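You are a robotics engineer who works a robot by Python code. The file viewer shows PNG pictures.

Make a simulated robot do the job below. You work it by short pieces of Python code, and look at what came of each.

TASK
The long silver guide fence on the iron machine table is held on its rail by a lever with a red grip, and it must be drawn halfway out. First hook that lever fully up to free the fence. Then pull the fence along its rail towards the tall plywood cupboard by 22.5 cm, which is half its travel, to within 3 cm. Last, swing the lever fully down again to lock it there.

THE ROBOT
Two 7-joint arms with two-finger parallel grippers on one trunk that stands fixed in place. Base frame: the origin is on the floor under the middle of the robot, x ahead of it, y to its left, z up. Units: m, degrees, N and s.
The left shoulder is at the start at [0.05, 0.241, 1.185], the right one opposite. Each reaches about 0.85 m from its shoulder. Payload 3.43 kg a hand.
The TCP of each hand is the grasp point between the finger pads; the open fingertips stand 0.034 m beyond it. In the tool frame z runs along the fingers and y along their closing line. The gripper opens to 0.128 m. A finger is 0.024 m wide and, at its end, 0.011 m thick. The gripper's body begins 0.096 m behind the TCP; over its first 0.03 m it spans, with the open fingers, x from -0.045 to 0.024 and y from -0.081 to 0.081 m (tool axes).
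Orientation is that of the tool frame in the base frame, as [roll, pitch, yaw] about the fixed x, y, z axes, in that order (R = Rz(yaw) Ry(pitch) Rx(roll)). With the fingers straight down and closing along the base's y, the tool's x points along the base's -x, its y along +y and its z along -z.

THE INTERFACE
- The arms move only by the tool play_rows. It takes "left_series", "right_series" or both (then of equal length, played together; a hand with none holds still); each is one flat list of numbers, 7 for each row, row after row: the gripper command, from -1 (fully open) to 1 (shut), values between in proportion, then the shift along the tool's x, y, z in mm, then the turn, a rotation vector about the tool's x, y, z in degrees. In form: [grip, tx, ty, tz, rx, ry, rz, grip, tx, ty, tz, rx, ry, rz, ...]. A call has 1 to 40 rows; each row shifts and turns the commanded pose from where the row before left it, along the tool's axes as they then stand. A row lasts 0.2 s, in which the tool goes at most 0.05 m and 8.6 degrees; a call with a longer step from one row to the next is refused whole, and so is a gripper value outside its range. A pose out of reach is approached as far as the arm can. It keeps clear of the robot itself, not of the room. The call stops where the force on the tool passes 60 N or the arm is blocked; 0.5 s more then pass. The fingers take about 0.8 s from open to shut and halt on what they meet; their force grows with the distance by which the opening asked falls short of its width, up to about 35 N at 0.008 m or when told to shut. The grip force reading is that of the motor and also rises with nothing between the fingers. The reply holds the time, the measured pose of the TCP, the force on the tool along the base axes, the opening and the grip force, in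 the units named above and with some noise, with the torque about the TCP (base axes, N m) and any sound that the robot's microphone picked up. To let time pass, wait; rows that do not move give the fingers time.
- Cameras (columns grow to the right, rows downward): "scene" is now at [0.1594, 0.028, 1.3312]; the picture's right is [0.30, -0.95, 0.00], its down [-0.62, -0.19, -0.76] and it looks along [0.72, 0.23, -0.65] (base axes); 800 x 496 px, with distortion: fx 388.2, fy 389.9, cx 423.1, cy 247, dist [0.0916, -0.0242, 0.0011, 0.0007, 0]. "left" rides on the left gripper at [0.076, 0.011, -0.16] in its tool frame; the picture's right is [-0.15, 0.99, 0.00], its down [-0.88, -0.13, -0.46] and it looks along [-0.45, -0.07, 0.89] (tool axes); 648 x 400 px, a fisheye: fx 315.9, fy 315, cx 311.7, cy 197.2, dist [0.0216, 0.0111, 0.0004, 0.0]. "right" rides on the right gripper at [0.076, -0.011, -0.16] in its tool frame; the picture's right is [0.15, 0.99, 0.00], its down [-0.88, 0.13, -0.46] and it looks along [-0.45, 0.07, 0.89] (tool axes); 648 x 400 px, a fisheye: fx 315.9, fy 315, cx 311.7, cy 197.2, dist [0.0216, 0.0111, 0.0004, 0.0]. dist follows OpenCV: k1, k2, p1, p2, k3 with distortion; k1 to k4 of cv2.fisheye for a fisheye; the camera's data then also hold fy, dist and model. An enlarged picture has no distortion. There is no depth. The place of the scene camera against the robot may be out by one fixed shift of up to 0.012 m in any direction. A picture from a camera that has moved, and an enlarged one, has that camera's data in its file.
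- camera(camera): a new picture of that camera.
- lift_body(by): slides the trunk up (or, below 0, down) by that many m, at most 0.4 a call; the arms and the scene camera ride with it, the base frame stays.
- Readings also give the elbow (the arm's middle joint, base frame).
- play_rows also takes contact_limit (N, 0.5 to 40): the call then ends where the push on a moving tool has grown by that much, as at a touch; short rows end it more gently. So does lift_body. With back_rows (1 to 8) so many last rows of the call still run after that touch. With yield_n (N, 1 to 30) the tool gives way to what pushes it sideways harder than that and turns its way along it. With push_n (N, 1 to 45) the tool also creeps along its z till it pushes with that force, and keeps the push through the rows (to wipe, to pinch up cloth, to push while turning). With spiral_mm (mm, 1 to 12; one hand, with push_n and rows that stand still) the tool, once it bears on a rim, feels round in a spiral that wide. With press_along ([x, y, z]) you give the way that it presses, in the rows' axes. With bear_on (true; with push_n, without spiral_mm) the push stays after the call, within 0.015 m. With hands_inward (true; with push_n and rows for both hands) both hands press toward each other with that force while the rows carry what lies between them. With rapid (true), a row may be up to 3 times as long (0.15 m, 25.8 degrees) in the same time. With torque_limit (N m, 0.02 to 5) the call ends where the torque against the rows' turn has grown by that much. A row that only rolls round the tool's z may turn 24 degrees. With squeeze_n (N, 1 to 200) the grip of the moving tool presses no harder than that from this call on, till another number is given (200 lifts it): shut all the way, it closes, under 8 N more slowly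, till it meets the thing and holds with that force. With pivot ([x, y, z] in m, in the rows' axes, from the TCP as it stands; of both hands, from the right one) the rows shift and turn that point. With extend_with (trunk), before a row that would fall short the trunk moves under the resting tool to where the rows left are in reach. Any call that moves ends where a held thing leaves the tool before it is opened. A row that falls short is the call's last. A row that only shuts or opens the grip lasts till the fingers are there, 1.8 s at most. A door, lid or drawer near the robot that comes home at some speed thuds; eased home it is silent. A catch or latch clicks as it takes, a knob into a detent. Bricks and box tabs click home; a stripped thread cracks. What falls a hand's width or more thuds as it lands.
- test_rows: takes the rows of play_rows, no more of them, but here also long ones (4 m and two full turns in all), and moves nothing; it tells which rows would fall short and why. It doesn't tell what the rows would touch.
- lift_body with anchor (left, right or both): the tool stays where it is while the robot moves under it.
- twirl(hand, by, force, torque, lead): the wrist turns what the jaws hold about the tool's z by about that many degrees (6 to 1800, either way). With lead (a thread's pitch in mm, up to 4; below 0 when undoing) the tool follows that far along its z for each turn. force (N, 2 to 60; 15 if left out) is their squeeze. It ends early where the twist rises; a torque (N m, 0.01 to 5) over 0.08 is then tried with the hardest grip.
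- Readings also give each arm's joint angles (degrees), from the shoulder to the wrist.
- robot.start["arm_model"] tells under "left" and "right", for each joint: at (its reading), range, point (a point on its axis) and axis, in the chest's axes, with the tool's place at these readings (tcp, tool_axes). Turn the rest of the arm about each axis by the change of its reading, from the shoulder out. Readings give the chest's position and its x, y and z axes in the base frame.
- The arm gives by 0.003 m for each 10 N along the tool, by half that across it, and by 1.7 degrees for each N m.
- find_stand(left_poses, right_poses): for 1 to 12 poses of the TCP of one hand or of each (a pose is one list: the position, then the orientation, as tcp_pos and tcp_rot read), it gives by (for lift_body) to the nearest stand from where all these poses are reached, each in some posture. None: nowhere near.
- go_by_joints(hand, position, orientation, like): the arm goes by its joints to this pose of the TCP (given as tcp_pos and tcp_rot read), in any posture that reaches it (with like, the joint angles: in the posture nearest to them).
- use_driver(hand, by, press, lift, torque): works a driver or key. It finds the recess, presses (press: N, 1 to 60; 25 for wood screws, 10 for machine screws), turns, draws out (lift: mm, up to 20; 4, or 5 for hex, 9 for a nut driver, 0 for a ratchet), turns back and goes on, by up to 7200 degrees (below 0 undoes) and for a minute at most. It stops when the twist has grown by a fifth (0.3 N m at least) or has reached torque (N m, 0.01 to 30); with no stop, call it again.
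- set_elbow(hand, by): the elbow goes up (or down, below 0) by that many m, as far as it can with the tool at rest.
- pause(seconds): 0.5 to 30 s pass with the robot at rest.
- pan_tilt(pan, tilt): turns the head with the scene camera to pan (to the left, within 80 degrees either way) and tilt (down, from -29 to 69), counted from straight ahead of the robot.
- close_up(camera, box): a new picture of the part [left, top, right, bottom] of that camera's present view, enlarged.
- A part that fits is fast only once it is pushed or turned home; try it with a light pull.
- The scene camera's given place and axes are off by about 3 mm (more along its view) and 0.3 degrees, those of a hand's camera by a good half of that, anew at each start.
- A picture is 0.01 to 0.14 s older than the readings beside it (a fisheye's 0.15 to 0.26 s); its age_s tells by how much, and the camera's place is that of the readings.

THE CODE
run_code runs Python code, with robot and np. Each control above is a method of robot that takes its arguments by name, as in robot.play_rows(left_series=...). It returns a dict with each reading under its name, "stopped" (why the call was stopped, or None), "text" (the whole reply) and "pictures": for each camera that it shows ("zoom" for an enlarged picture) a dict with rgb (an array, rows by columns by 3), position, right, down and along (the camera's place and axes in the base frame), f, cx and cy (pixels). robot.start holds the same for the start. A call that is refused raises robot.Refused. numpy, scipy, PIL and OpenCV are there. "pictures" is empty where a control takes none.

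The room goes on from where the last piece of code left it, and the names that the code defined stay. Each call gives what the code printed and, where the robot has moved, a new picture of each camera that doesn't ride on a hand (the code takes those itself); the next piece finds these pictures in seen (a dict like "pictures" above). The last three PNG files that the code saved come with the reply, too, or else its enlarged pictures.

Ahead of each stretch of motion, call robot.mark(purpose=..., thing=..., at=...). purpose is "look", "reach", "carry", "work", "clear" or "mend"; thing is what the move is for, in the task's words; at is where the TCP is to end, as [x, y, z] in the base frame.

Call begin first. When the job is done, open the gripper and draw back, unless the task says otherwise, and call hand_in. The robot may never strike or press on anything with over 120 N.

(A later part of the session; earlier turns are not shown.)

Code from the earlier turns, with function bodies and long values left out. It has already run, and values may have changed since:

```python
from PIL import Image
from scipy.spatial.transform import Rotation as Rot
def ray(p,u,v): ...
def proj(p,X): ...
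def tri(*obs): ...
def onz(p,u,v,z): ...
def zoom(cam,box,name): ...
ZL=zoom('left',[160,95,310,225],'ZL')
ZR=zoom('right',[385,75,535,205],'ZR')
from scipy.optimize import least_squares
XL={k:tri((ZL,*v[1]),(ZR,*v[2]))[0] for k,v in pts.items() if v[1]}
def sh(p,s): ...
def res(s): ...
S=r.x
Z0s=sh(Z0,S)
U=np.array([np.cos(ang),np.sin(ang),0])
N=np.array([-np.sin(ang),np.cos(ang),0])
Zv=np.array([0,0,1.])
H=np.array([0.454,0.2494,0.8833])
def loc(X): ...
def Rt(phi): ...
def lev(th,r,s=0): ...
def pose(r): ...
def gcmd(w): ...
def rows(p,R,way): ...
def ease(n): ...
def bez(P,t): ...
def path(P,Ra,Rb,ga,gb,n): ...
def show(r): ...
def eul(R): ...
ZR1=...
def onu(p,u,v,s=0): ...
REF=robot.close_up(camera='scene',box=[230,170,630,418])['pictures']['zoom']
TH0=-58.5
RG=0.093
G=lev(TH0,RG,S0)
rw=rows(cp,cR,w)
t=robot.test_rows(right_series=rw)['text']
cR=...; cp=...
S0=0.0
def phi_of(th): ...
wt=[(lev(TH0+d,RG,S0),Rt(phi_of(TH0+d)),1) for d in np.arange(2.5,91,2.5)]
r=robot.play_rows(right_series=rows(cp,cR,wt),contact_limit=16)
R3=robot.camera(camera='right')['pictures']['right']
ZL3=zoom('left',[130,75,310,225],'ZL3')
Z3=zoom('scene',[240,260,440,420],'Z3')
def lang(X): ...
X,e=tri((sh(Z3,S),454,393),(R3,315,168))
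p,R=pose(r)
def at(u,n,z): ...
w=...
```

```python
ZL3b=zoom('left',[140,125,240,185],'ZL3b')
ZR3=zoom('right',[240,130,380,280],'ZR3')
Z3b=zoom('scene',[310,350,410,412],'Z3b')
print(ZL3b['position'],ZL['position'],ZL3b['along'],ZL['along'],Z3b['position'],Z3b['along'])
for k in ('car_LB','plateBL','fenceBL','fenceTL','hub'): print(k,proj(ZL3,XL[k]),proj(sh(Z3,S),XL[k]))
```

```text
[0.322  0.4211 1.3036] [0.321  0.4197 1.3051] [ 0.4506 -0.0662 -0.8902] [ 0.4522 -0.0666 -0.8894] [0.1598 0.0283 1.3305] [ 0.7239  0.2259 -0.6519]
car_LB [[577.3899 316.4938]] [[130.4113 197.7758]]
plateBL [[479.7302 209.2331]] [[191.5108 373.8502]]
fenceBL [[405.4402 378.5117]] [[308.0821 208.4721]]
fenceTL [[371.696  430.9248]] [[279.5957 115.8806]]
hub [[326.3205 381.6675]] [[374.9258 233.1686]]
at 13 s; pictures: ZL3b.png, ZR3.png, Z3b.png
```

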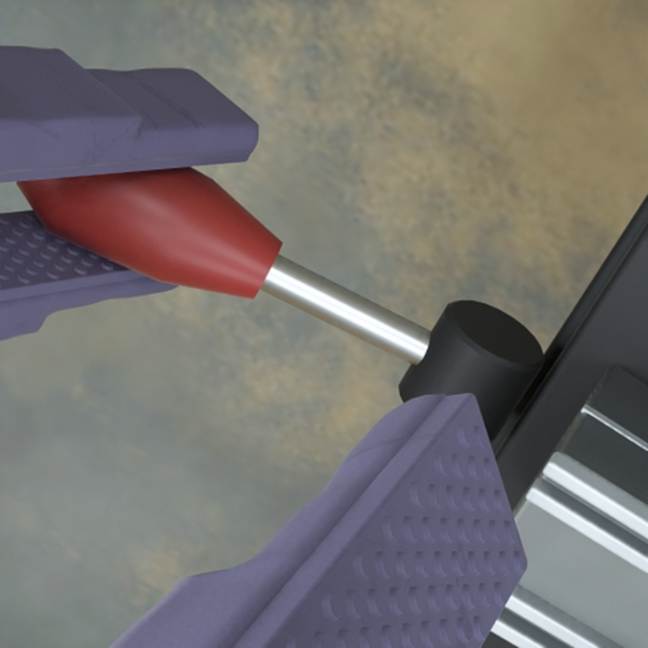

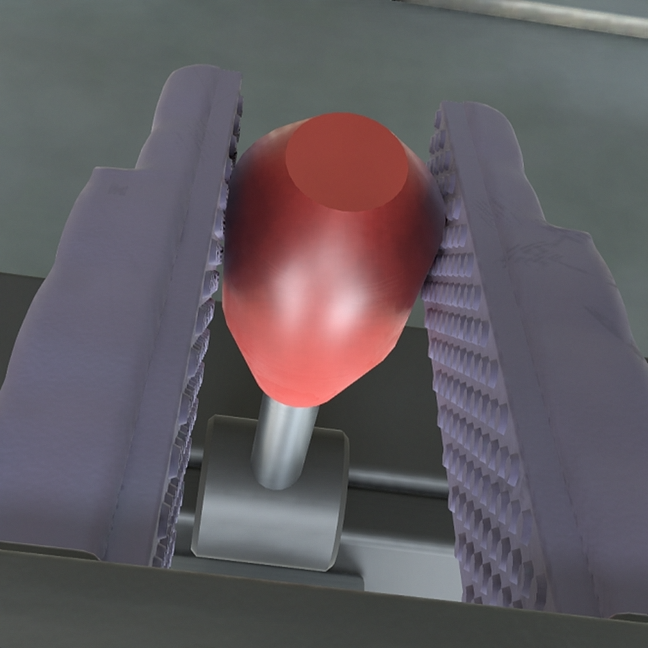

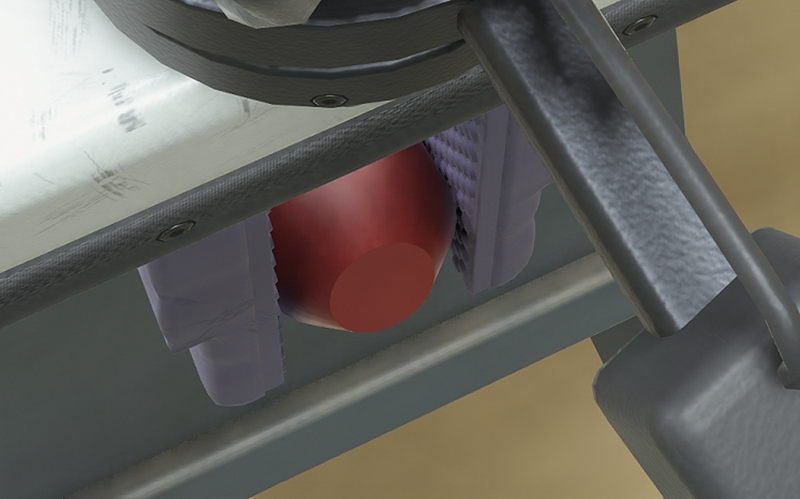

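```python
Z3bs=sh(Z3b,S)
print('tip',lang(tri((Z3bs,382,287),(ZR3,347,162))[0]),tri((Z3bs,382,287),(ZR3,347,162))[1])
print('junction',lang(tri((ZL3b,426,348),(ZR3,278,466))[0]))
obs=[(Z3bs,(382,287),1,'tip'),(ZR3,(347,162),1,'tip'),(ZR3,(278,466),1,'j'),(ZL3b,(426,348),1,'j'),(ZL3b,(268,270),1,'neck'),
(ZR1,(305,418),0,'j'),(ZR1,(324,297),0,'neck'),(ZR1,(352,106),0,'tip'),(ZL,(215,258),0,'neck'),(ZR,(204,286),0,'neck'),(Z0s,(443,343),0,'neck'),
(Z0s,(407,233),0,'h'),(ZR,(274,362),0,'h')]
def rs(x):
    u0,n0,z0,t0,t1,rj,rn,rt=x;o=[]
    for p_,q,s,k in obs:
        X=lev((t0,t1)[s],{'h':0,'j':rj,'neck':rn,'tip':rt}[k],u0)+n0*N+z0*Zv
        oo,d=ray(p_,*q);o+=list(np.cross(X-oo,d)*1000)
    return o
f=least_squares(rs,[0,0,0,-58,15,0.017,0.055,0.11],x_scale=[.001]*3+[1,1]+[.001]*3);print(f.x,np.linalg.norm(np.reshape(f.fun,(-1,3)),axis=1))
```

```text
tip (array([ 0.0014, -0.0995,  0.0166]), 9.5, 0.1009) [0.0004396482544610494, 0.0004396482544608788]
junction (array([ 0.0009, -0.0112, -0.0016]), -8.3, 0.0113)
[  0.0008   0.0022  -0.0038 -55.3163  13.7718   0.014    0.0541   0.109 ] [1.1298 1.0284 0.7976 0.9548 1.2053 0.8198 0.8679 1.4114 1.0194 1.2843
 0.8906 0.9967 1.6433]
at 13 s; pictures: none, as the robot has not moved
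```

```python
for ph,n_ in ((38,0.058),(40,0.055),(40,0.06),(42,0.055),(45,0.05)):
    FG=at(0.0005,n_,0.045)
    w=path([p,at(0,-0.03,0.065),FG],R,Rt(ph),gcmd(0.085),gcmd(0.085),8)
    w2=path([FG,FG+0.225*U],Rt(ph),Rt(ph),1,1,15)
    w3=path([FG+0.225*U,at(0.225,-0.03,0.065),p+0.225*U],Rt(ph),R,0,0,8)
    w4=[(lev(th,RG,0.225),Rt(phi_of(th)),1) for th in np.linspace(10,-62,8)]
    print(ph,n_,robot.test_rows(right_series=rows(p,R,w+w2+w3+w4))['text'])
    print('  cam low edge',[tuple(np.round(loc(q+Q@np.array([0.1,-0.011,-0.148]))[1:],3).tolist()) for q,Q,g in w[-4:]],'tip',[tuple(np.round(loc(q+Q@np.array([0.012,0,0.034]))[1:],3).tolist()) for q,Q,g in w])
```

```text
38 0.058 every row is in reach
  cam low edge [(-0.17, 0.1), (-0.15, 0.084), (-0.133, 0.068), (-0.12, 0.057)] tip [(-0.078, -0.006), (-0.061, 0.002), (-0.039, 0.009), (-0.013, 0.015), (0.014, 0.018), (0.041, 0.018), (0.063, 0.016), (0.077, 0.015)]
40 0.055 every row is in reach
  cam low edge [(-0.17, 0.104), (-0.151, 0.089), (-0.134, 0.074), (-0.123, 0.064)] tip [(-0.078, -0.006), (-0.061, 0.002), (-0.04, 0.009), (-0.014, 0.015), (0.012, 0.018), (0.038, 0.018), (0.059, 0.016), (0.073, 0.014)]
40 0.06 every row is in reach
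  cam low edge [(-0.168, 0.104), (-0.148, 0.089), (-0.13, 0.074), (-0.118, 0.064)] tip [(-0.078, -0.006), (-0.061, 0.002), (-0.039, 0.009), (-0.013, 0.015), (0.015, 0.018), (0.041, 0.018), (0.064, 0.016), (0.078, 0.014)]
42 0.055 every row is in reach
  cam low edge [(-0.169, 0.108), (-0.15, 0.094), (-0.133, 0.08), (-0.122, 0.07)] tip [(-0.078, -0.006), (-0.062, 0.002), (-0.04, 0.009), (-0.015, 0.015), (0.012, 0.017), (0.037, 0.017), (0.058, 0.015), (0.072, 0.013)]
45 0.05 every row is in reach
  cam low edge [(-0.169, 0.114), (-0.152, 0.101), (-0.136, 0.088), (-0.125, 0.079)] tip [(-0.079, -0.006), (-0.062, 0.002), (-0.041, 0.009), (-0.017, 0.015), (0.008, 0.017), (0.032, 0.017), (0.052, 0.015), (0.066, 0.012)]
at 13 s; pictures: scene
```

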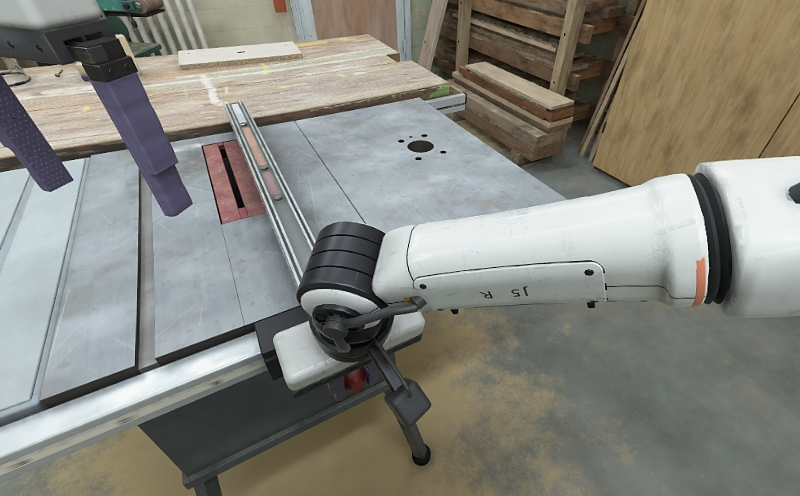

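```python
PUP,RUP=p.copy(),R.copy()
FG=at(0.0005,0.055,0.044);RF=Rt(42)
w=[(p,R,gcmd(0.06))]+path([p,at(0,-0.03,0.065),FG],R,RF,gcmd(0.085),gcmd(0.085),8)
robot.mark(purpose='reach',thing='long silver guide fence',at=[float(x) for x in FG])
r=robot.play_rows(right_series=rows(p,R,w));show(r)
R4=robot.camera(camera='right')['pictures']['right'];Image.fromarray(R4['rgb']).save('R4.png')
ZL4=zoom('left',[130,95,310,265],'ZL4')
Z4=zoom('scene',[240,240,480,420],'Z4')
```

```text
t 16.8 stop None 
 p [0.4927 0.2866 0.9285] loc [0.0012 0.0537 0.0452] th 139.9 r 0.0702 phi 42.3 
 F(u,n,z) [ 0.2104 -0.4957 -0.1   ] T [0.0213 0.0353 0.02  ] open 0.0855 gf 0.1 
 q [84.7, -17.7, -102.9, 69.4, -133.5, 47.4, -116.2] elbow [0.334, -0.1274, 1.1508]
at 17 s; pictures: scene, R4.png, ZL4.png, Z4.png
```

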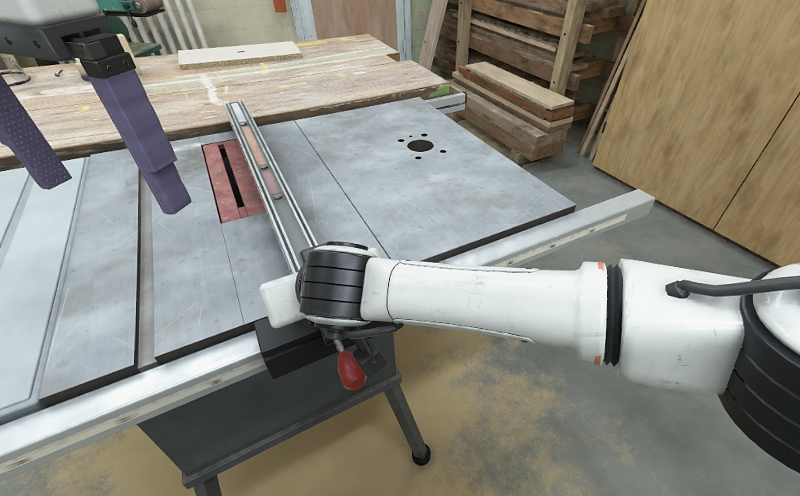

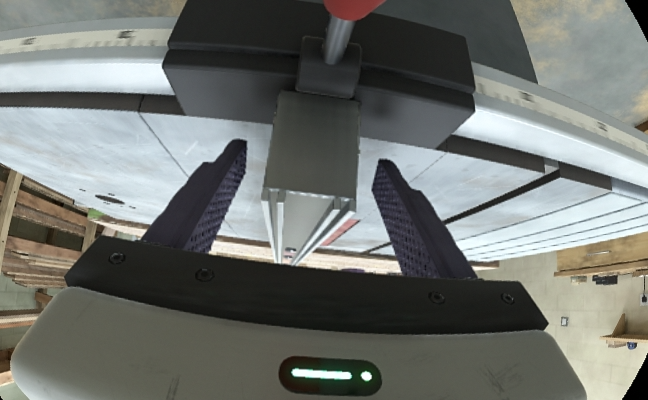

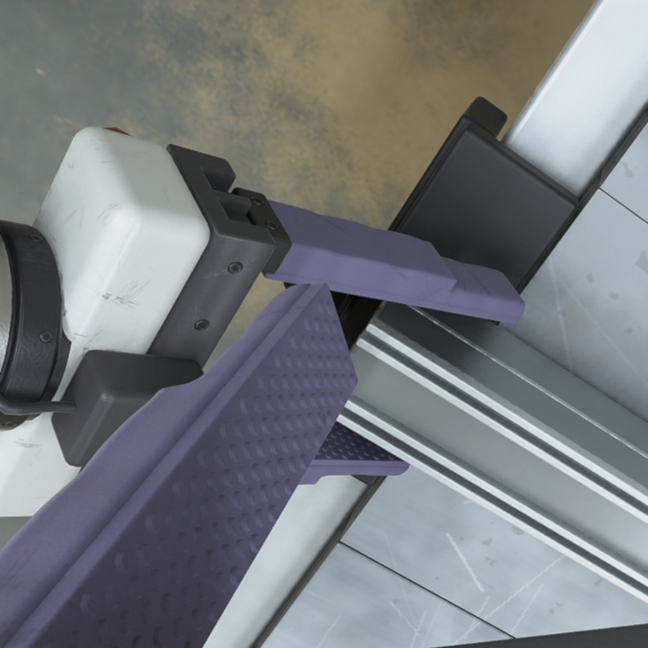

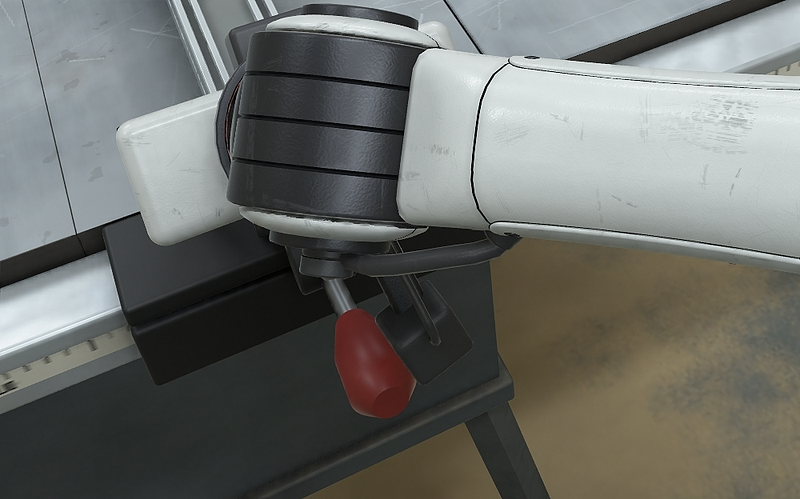

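```python
TIP=onu(Z3bs,382,287,0.0008);print(lang(TIP))
TIP=tri((Z3bs,382,287),(ZR3,347,162))[0]
q=proj(sh(Z4,S),TIP)[0];print('tip predicted',q,'seen (390,402)',proj(sh(Z4,S),XL['plateBL']))
if np.linalg.norm(q-[390,402])<6:
    robot.mark(purpose='work',thing='long silver guide fence',at=[float(x) for x in FG+0.225*U])
    r=robot.play_rows(right_series=[1,0,0,0,0,0,0],squeeze_n=35);show(r);PF0=pose(r)[0]
    w2=path([FG,FG+0.226*U],RF,RF,1,1,20)
    r=robot.play_rows(right_series=rows(FG,RF,w2),contact_limit=30);show(r);print(loc(pose(r)[0])-loc(PF0))
    R5=robot.camera(camera='right')['pictures']['right'];Image.fromarray(R5['rgb']).save('R5.png')
    Z5=zoom('scene',[230,170,630,418],'Z5')
```

```text
(array([ 0.0008, -0.1042,  0.0251]), 13.5, 0.1072)
tip predicted [390.3567 403.6164] seen (390,402) [[156.5162 386.0024]]
t 17.9 stop None 
 p [0.4922 0.2879 0.9276] loc [-0.      0.0542  0.0443] th 140.8 r 0.0700 phi 42.3 
 F(u,n,z) [ 2.1883 -1.0683  0.2   ] T [-0.2189  0.0785  0.17  ] open 0.0479 gf 35.2 
 q [84.7, -17.6, -102.9, 69.5, -133.7, 47.6, -115.9] elbow [0.3366, -0.1287, 1.1519]
t 27.4 stop None 
 p [0.6498 0.1307 0.9266] loc [0.2226 0.0537 0.0433] th 141.1 r 0.0690 phi 42.3 
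 F(u,n,z) [-7.9851  1.5128 -0.5   ] T [ 0.2996 -1.2668 -2.13  ] open 0.0474 gf 34.0 
 q [86.1, 2.0, -103.4, 60.8, -106.8, 31.0, -153.3] elbow [0.3559, -0.2307, 1.1538]
[ 0.2226 -0.0005 -0.001 ]
at 27 s; pictures: scene, R5.png, Z5.png
```

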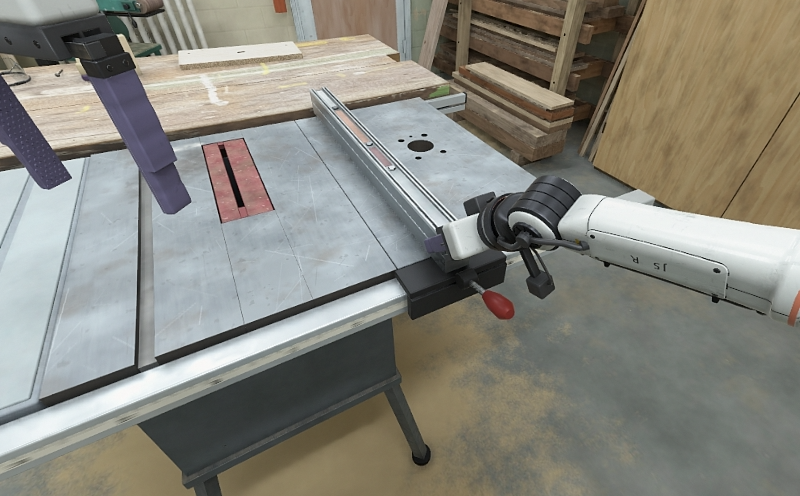

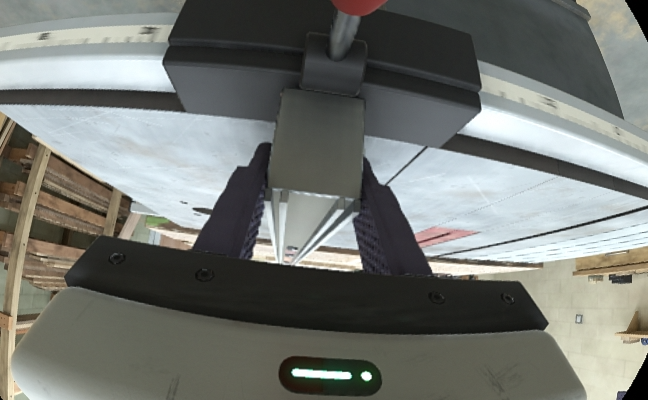

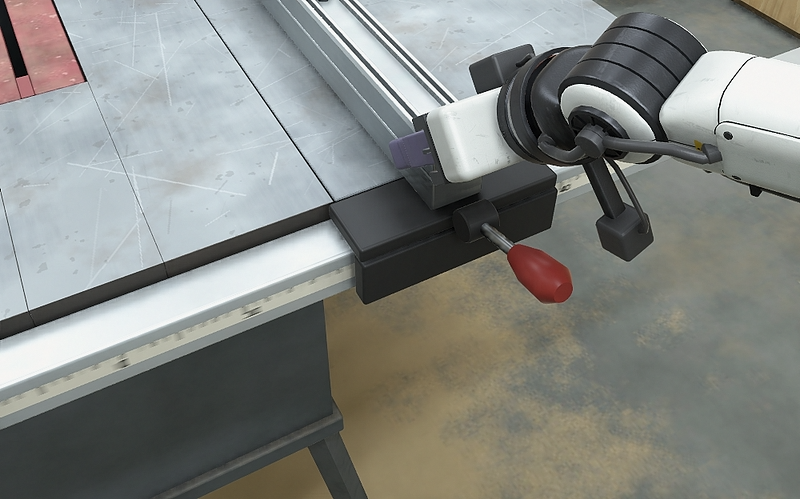

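```python
print(r['text'])
print('rot err',Rot.from_matrix(RF.T@pose(r)[1]).as_rotvec(degrees=True))
Z5s=sh(Z5,S);REFs=sh(REF,S)
for k,q0,q1 in (('car_LB',(48,312),(329,206)),('plateBL',(85,423),(364,305)),('fenceBL',(160,316),(432,210))):
    z=XL[k][2];print(k,loc(onz(Z5s,*q1,z))-loc(onz(REFs,*q0,z)))
print('tip',loc(onz(Z5s,564,292,TIP[2])),loc(TIP))
ZL5=zoom('left',[90,150,230,290],'ZL5')
Z5b=zoom('scene',[420,250,540,325],'Z5b')
```

```text
time: 27.4
left_tcp_pos: [0.3972, 0.4101, 1.1462]
left_tcp_rot: [-179.9, -0.1, -180.0]
left_force: [0.2, 0.1, 0.3]
left_ft_torque: [-0.01, 0.02, 0.01]
left_opening: 0.1278
left_grip_force: 0.1
left_joint angles: [-13.6, 124.1, 24.7, 96.9, 123.8, -93.3, 19.4]
left_elbow: [0.1118, 0.492, 1.3528]
right_tcp_pos: [0.6498, 0.1307, 0.9266]
right_tcp_rot: [180.0, 47.7, -134.8]
right_force: [-4.6, 6.7, -0.5]
right_ft_torque: [-0.68, -1.11, -2.13]
right_opening: 0.0474
right_grip_force: 34.0
right_joint angles: [86.1, 2.0, -103.4, 60.8, -106.8, 31.0, -153.3]
right_elbow: [0.3559, -0.2307, 1.1538]
right joints allow a turn about the tool's z of: [340.0, -20.0]
trunk travel left (down, up): [-0.356, 0.045]
chest position: [-0.0, 0.0001, 1.1818]
chest axes: [[1.0, 0.0, 0.0005], [0.0, 1.0, -0.0002], [-0.0005, 0.0002, 1.0]]
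head pan, tilt: [17.3, 40.6]
rot err [0.  0.3 0. ]
car_LB [0.2221 0.0013 0.    ]
plateBL [ 0.2221 -0.0008  0.    ]
fenceBL [ 0.2218 -0.0009  0.    ]
tip [ 0.2289 -0.0989  0.0166] [ 0.0014 -0.0995  0.0166]
at 27 s; pictures: ZL5.png, Z5b.png
```

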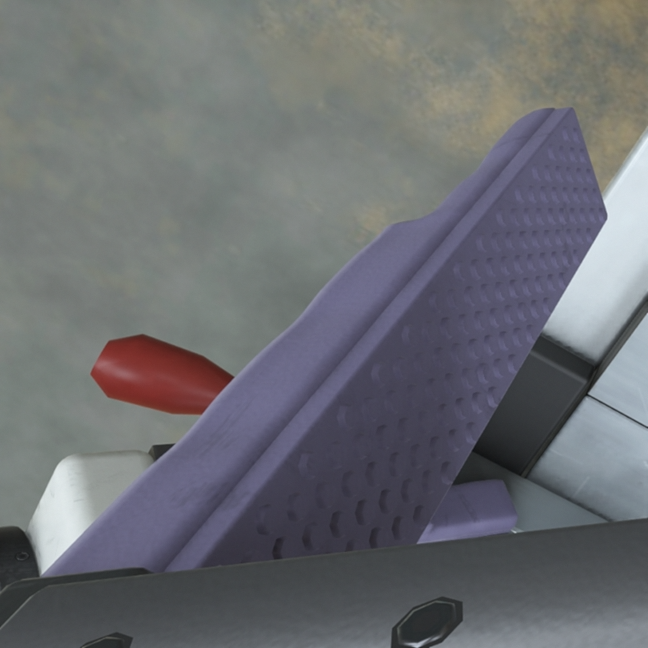

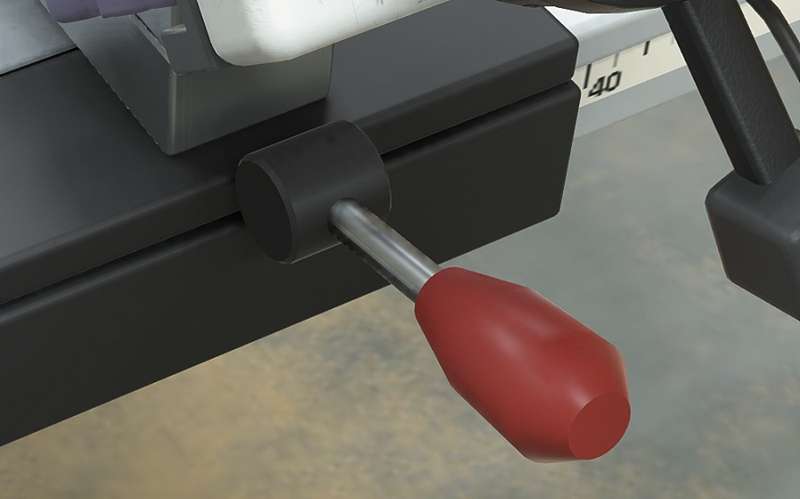

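```python
Z5bs=sh(Z5b,S);S1=0.2225
for s in (0.2215,0.2225,0.2235):
    print(s,[loc(onu(Z5bs,*q,s))[1:] for q in ((346,214),(441,290),(599,426))],loc(onu(Z5bs,262,208,s-0.016))[1:],loc(onu(ZL5,98,358,s))[1:])
print(loc(tri((Z5bs,599,426),(ZL5,98,358))[0]))
o2=[(sh(Z5bs,-0.2222*U),(346,214),1,'j'),(sh(Z5bs,-0.2222*U),(599,426),1,'tip'),(sh(ZL5,-0.2222*U),(98,358),1,'tip')]
obs+=o2
f=least_squares(rs,f.x,x_scale=[.001]*3+[1,1]+[.001]*3);print(f.x,np.linalg.norm(np.reshape(f.fun,(-1,3)),axis=1))
```

```text
0.2215 [array([-0.0135,  0.006 ]), array([-0.0506,  0.0154]), array([-0.1051,  0.0268])] [-0.002   0.0053] [-0.1088  0.0223]
0.2225 [array([-0.0122,  0.0043]), array([-0.0494,  0.0138]), array([-0.1041,  0.0252])] [-0.0006  0.0035] [-0.1092  0.0214]
0.2235 [array([-0.0109,  0.0027]), array([-0.0483,  0.0122]), array([-0.1032,  0.0236])] [0.0008 0.0018] [-0.1095  0.0205]
[ 0.2189 -0.1069  0.0273]
[  0.0006   0.0021  -0.003  -55.538   14.0518   0.0141   0.0544   0.1108] [1.6468 1.2306 1.3788 1.2705 1.3242 1.3137 1.2045 1.6042 0.8658 1.0445
 0.6989 0.5522 1.4521 2.2179 1.714  3.9419]
at 27 s; pictures: none, as the robot has not moved
```

```python
S1=0.2222;cp,cR=FG+0.226*U,RF
G2=lev(14,RG,S1);RG2=Rt(phi_of(14))
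w=[(cp,cR,gcmd(0.075))]+path([cp,at(S1,-0.03,0.062),G2],cR,RG2,gcmd(0.078),gcmd(0.06),8)+[(G2,RG2,1)]
wd=[(lev(th,RG,S1),Rt(phi_of(th)),1) for th in np.arange(11.5,-71,-3)]
t=robot.test_rows(right_series=rows(cp,cR,w+wd))['text'];print(t)
if 'would fall short' not in t:
    robot.mark(purpose='reach',thing='lever with a red grip',at=[float(x) for x in G2])
    r=robot.play_rows(right_series=rows(cp,cR,w),squeeze_n=30);show(r);cp,cR=G2,RG2
    R6=robot.camera(camera='right')['pictures']['right'];Image.fromarray(R6['rgb']).save('R6.png')
    Z6=zoom('scene',[230,170,630,418],'Z6')
```

```text
every row is in reach
t 32.1 stop None 
 p [0.5471 0.0274 0.9064] loc [ 0.2225 -0.0919  0.0231] th 14.1 r 0.0948 phi 70.6 
 F(u,n,z) [-0.4942  0.2139  0.7   ] T [-0.0141  0.     -0.02  ] open 0.0295 gf 27.1 
 q [93.8, 12.4, -105.3, 79.8, -91.1, 58.3, -156.2] elbow [0.3581, -0.2904, 1.1971]
at 32 s; pictures: scene, R6.png, Z6.png
```

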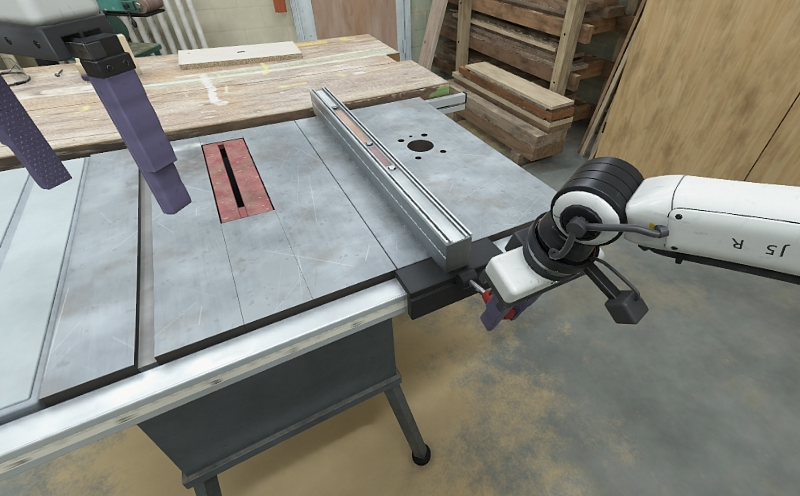

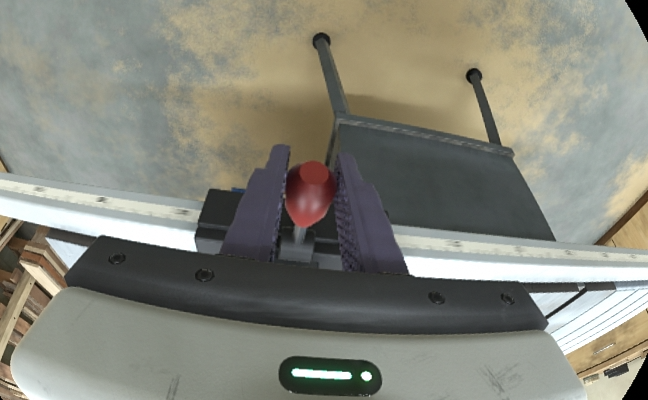

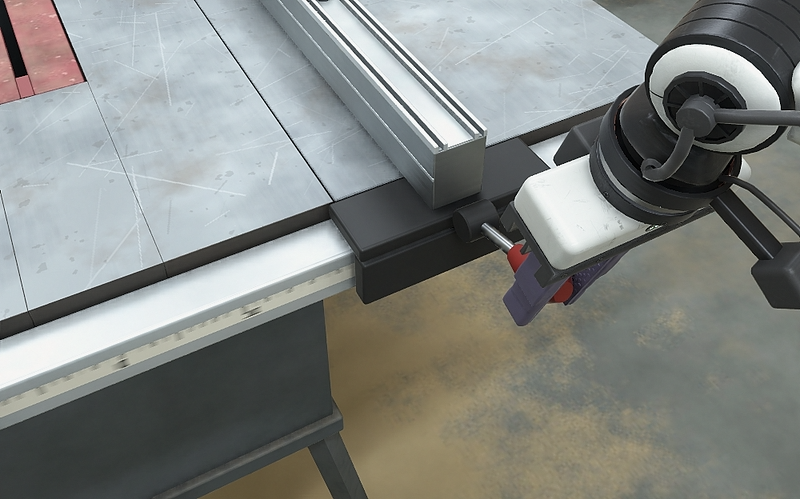

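```python
wd=[(lev(th,RG,S1),Rt(phi_of(th)),1) for th in np.arange(11.5,-69,-2.5)]
robot.mark(purpose='work',thing='lever with a red grip',at=[float(x) for x in lev(-60,RG,S1)])
r=robot.play_rows(right_series=rows(cp,cR,wd),contact_limit=16);show(r);print(r['text'].splitlines()[-2:],len(wd))
R7=robot.camera(camera='right')['pictures']['right'];Image.fromarray(R7['rgb']).save('R7.png')
Z7=zoom('scene',[400,240,560,340],'Z7')
ZL7=zoom('left',[90,150,230,290],'ZL7')
print(proj(sh(Z7,S),[XL['neck']+S1*U,XL['hub']+S1*U,XL['plateBL']+S1*U]))
```

```text
t 39.0 stop stopped in row 32 (right hand): the force on the tool changed by as much as was asked; the commanded pose now lies on the row's line, as far along as the tool got 
 p [0.5749 0.0547 0.8021] loc [ 0.223  -0.053  -0.0812] th -56.9 r 0.0969 phi 39.7 
 F(u,n,z) [ 0.3479 -1.6276  3.    ] T [ 0.0349 -0.1203 -0.18  ] open 0.0295 gf 27.7 
 q [68.3, 18.9, -102.5, 81.2, -150.5, 26.7, -125.9] elbow [0.3276, -0.3273, 1.0676]
['head pan, tilt: [17.3, 40.6]', "stopped in row 32 (right hand): the force on the tool changed by as much as was asked; the commanded pose now lies on the row's line, as far along as the tool got"] 33
[[375.5364 352.4619]
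 [336.9475 197.108 ]
 [ 63.1274 400.5324]]
at 39 s; pictures: scene, R7.png, Z7.png, ZL7.png
```

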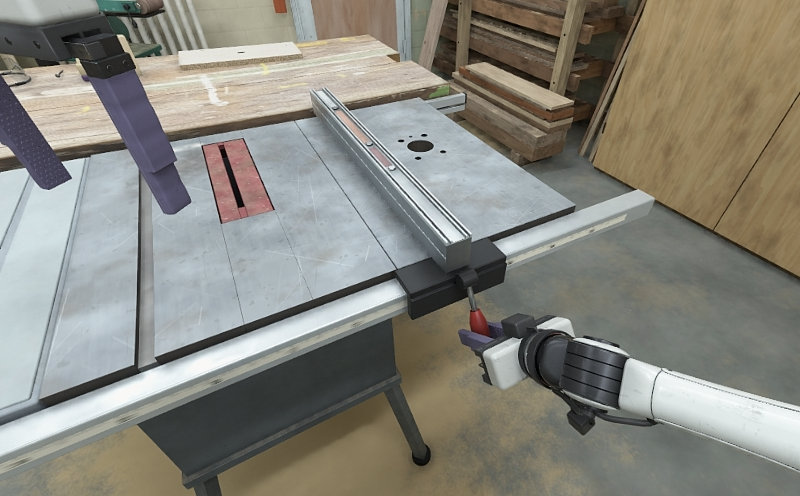

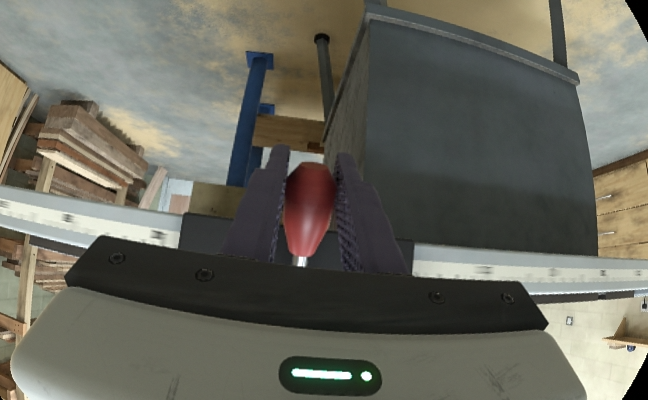

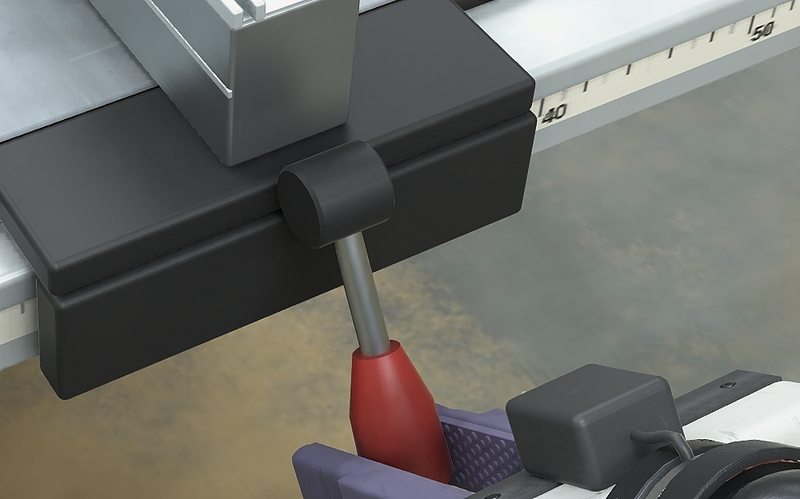

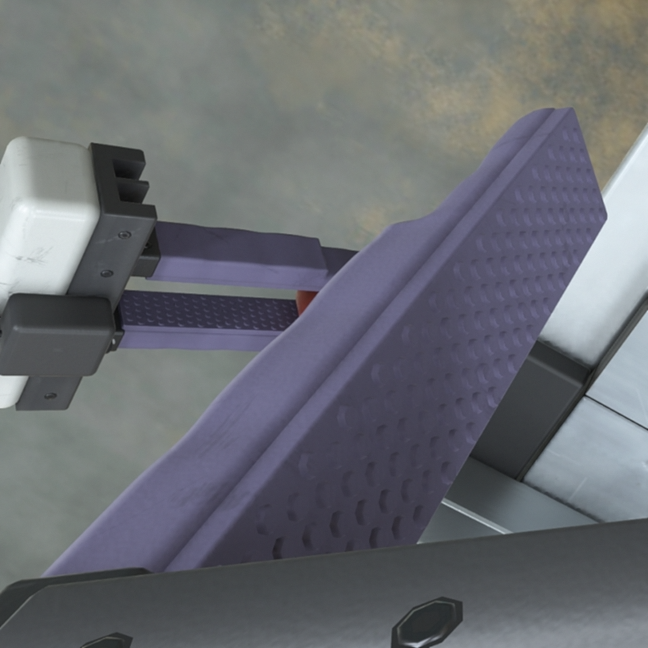

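```python
p,R=pose(r)
E=p-0.14*R[:,2]
w=[(p,R,gcmd(0.06))]+path([p,E],R,R,gcmd(0.07),-1,6)
t=robot.test_rows(right_series=rows(p,R,w))['text'];print(t)
if 'would fall short' not in t:
    robot.mark(purpose='clear',thing='lever with a red grip',at=[float(x) for x in E])
    r=robot.play_rows(right_series=rows(p,R,w));show(r)
    R8=robot.camera(camera='right')['pictures']['right'];Image.fromarray(R8['rgb']).save('R8.png')
    Z8=zoom('scene',[230,170,630,418],'Z8')
    Z9=zoom('scene',[400,240,560,340],'Z9')
    print(proj(sh(Z9,S),[XL['neck']+S1*U,XL['hub']+S1*U,XL['plateBL']+S1*U]))
    print(proj(sh(Z8,S),[XL[k]+S1*U for k in('car_LB','plateBL','fenceBL','gripfat')]))
```

```text
every row is in reach
t 41.4 stop None 
 p [ 0.5019 -0.0205  0.89  ] loc [ 0.2242 -0.1578  0.0067] th 2.4 r 0.1579 phi 39.9 
 F(u,n,z) [ 0.4942 -0.2139 -0.8   ] T [-0.0071 -0.007  -0.01  ] open 0.1279 gf 0.0 
 q [75.6, 40.5, -100.6, 114.5, -149.6, 39.0, -123.8] elbow [0.2904, -0.4237, 1.1169]
[[376.2047 352.241 ]
 [337.6836 196.782 ]
 [ 63.5064 400.2428]]
[[329.1018 206.038 ]
 [365.3359 304.7539]
 [433.6154 210.4333]
 [503.4798 330.7321]]
at 41 s; pictures: scene, R8.png, Z8.png, Z9.png
```

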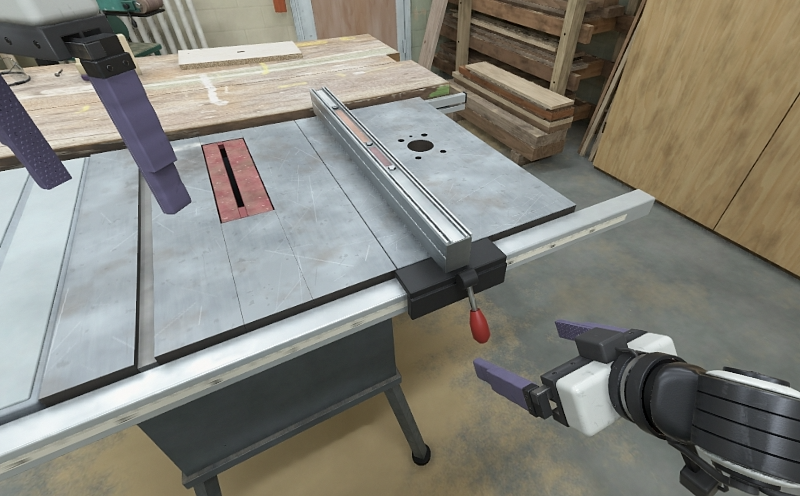

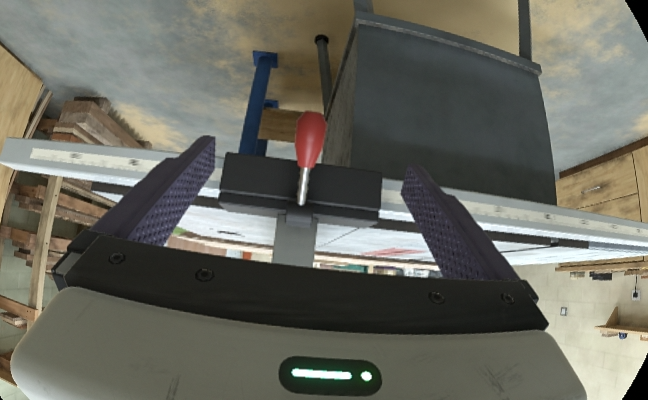

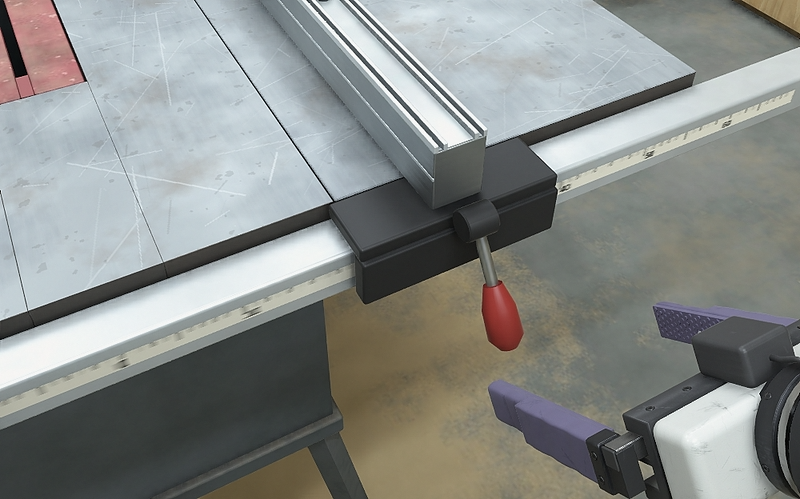

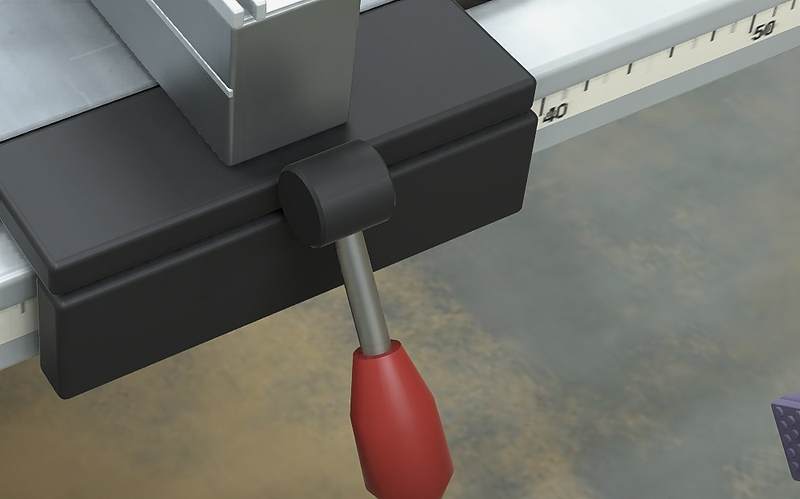

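Request:
hand_in()

```text
Handed in.
```

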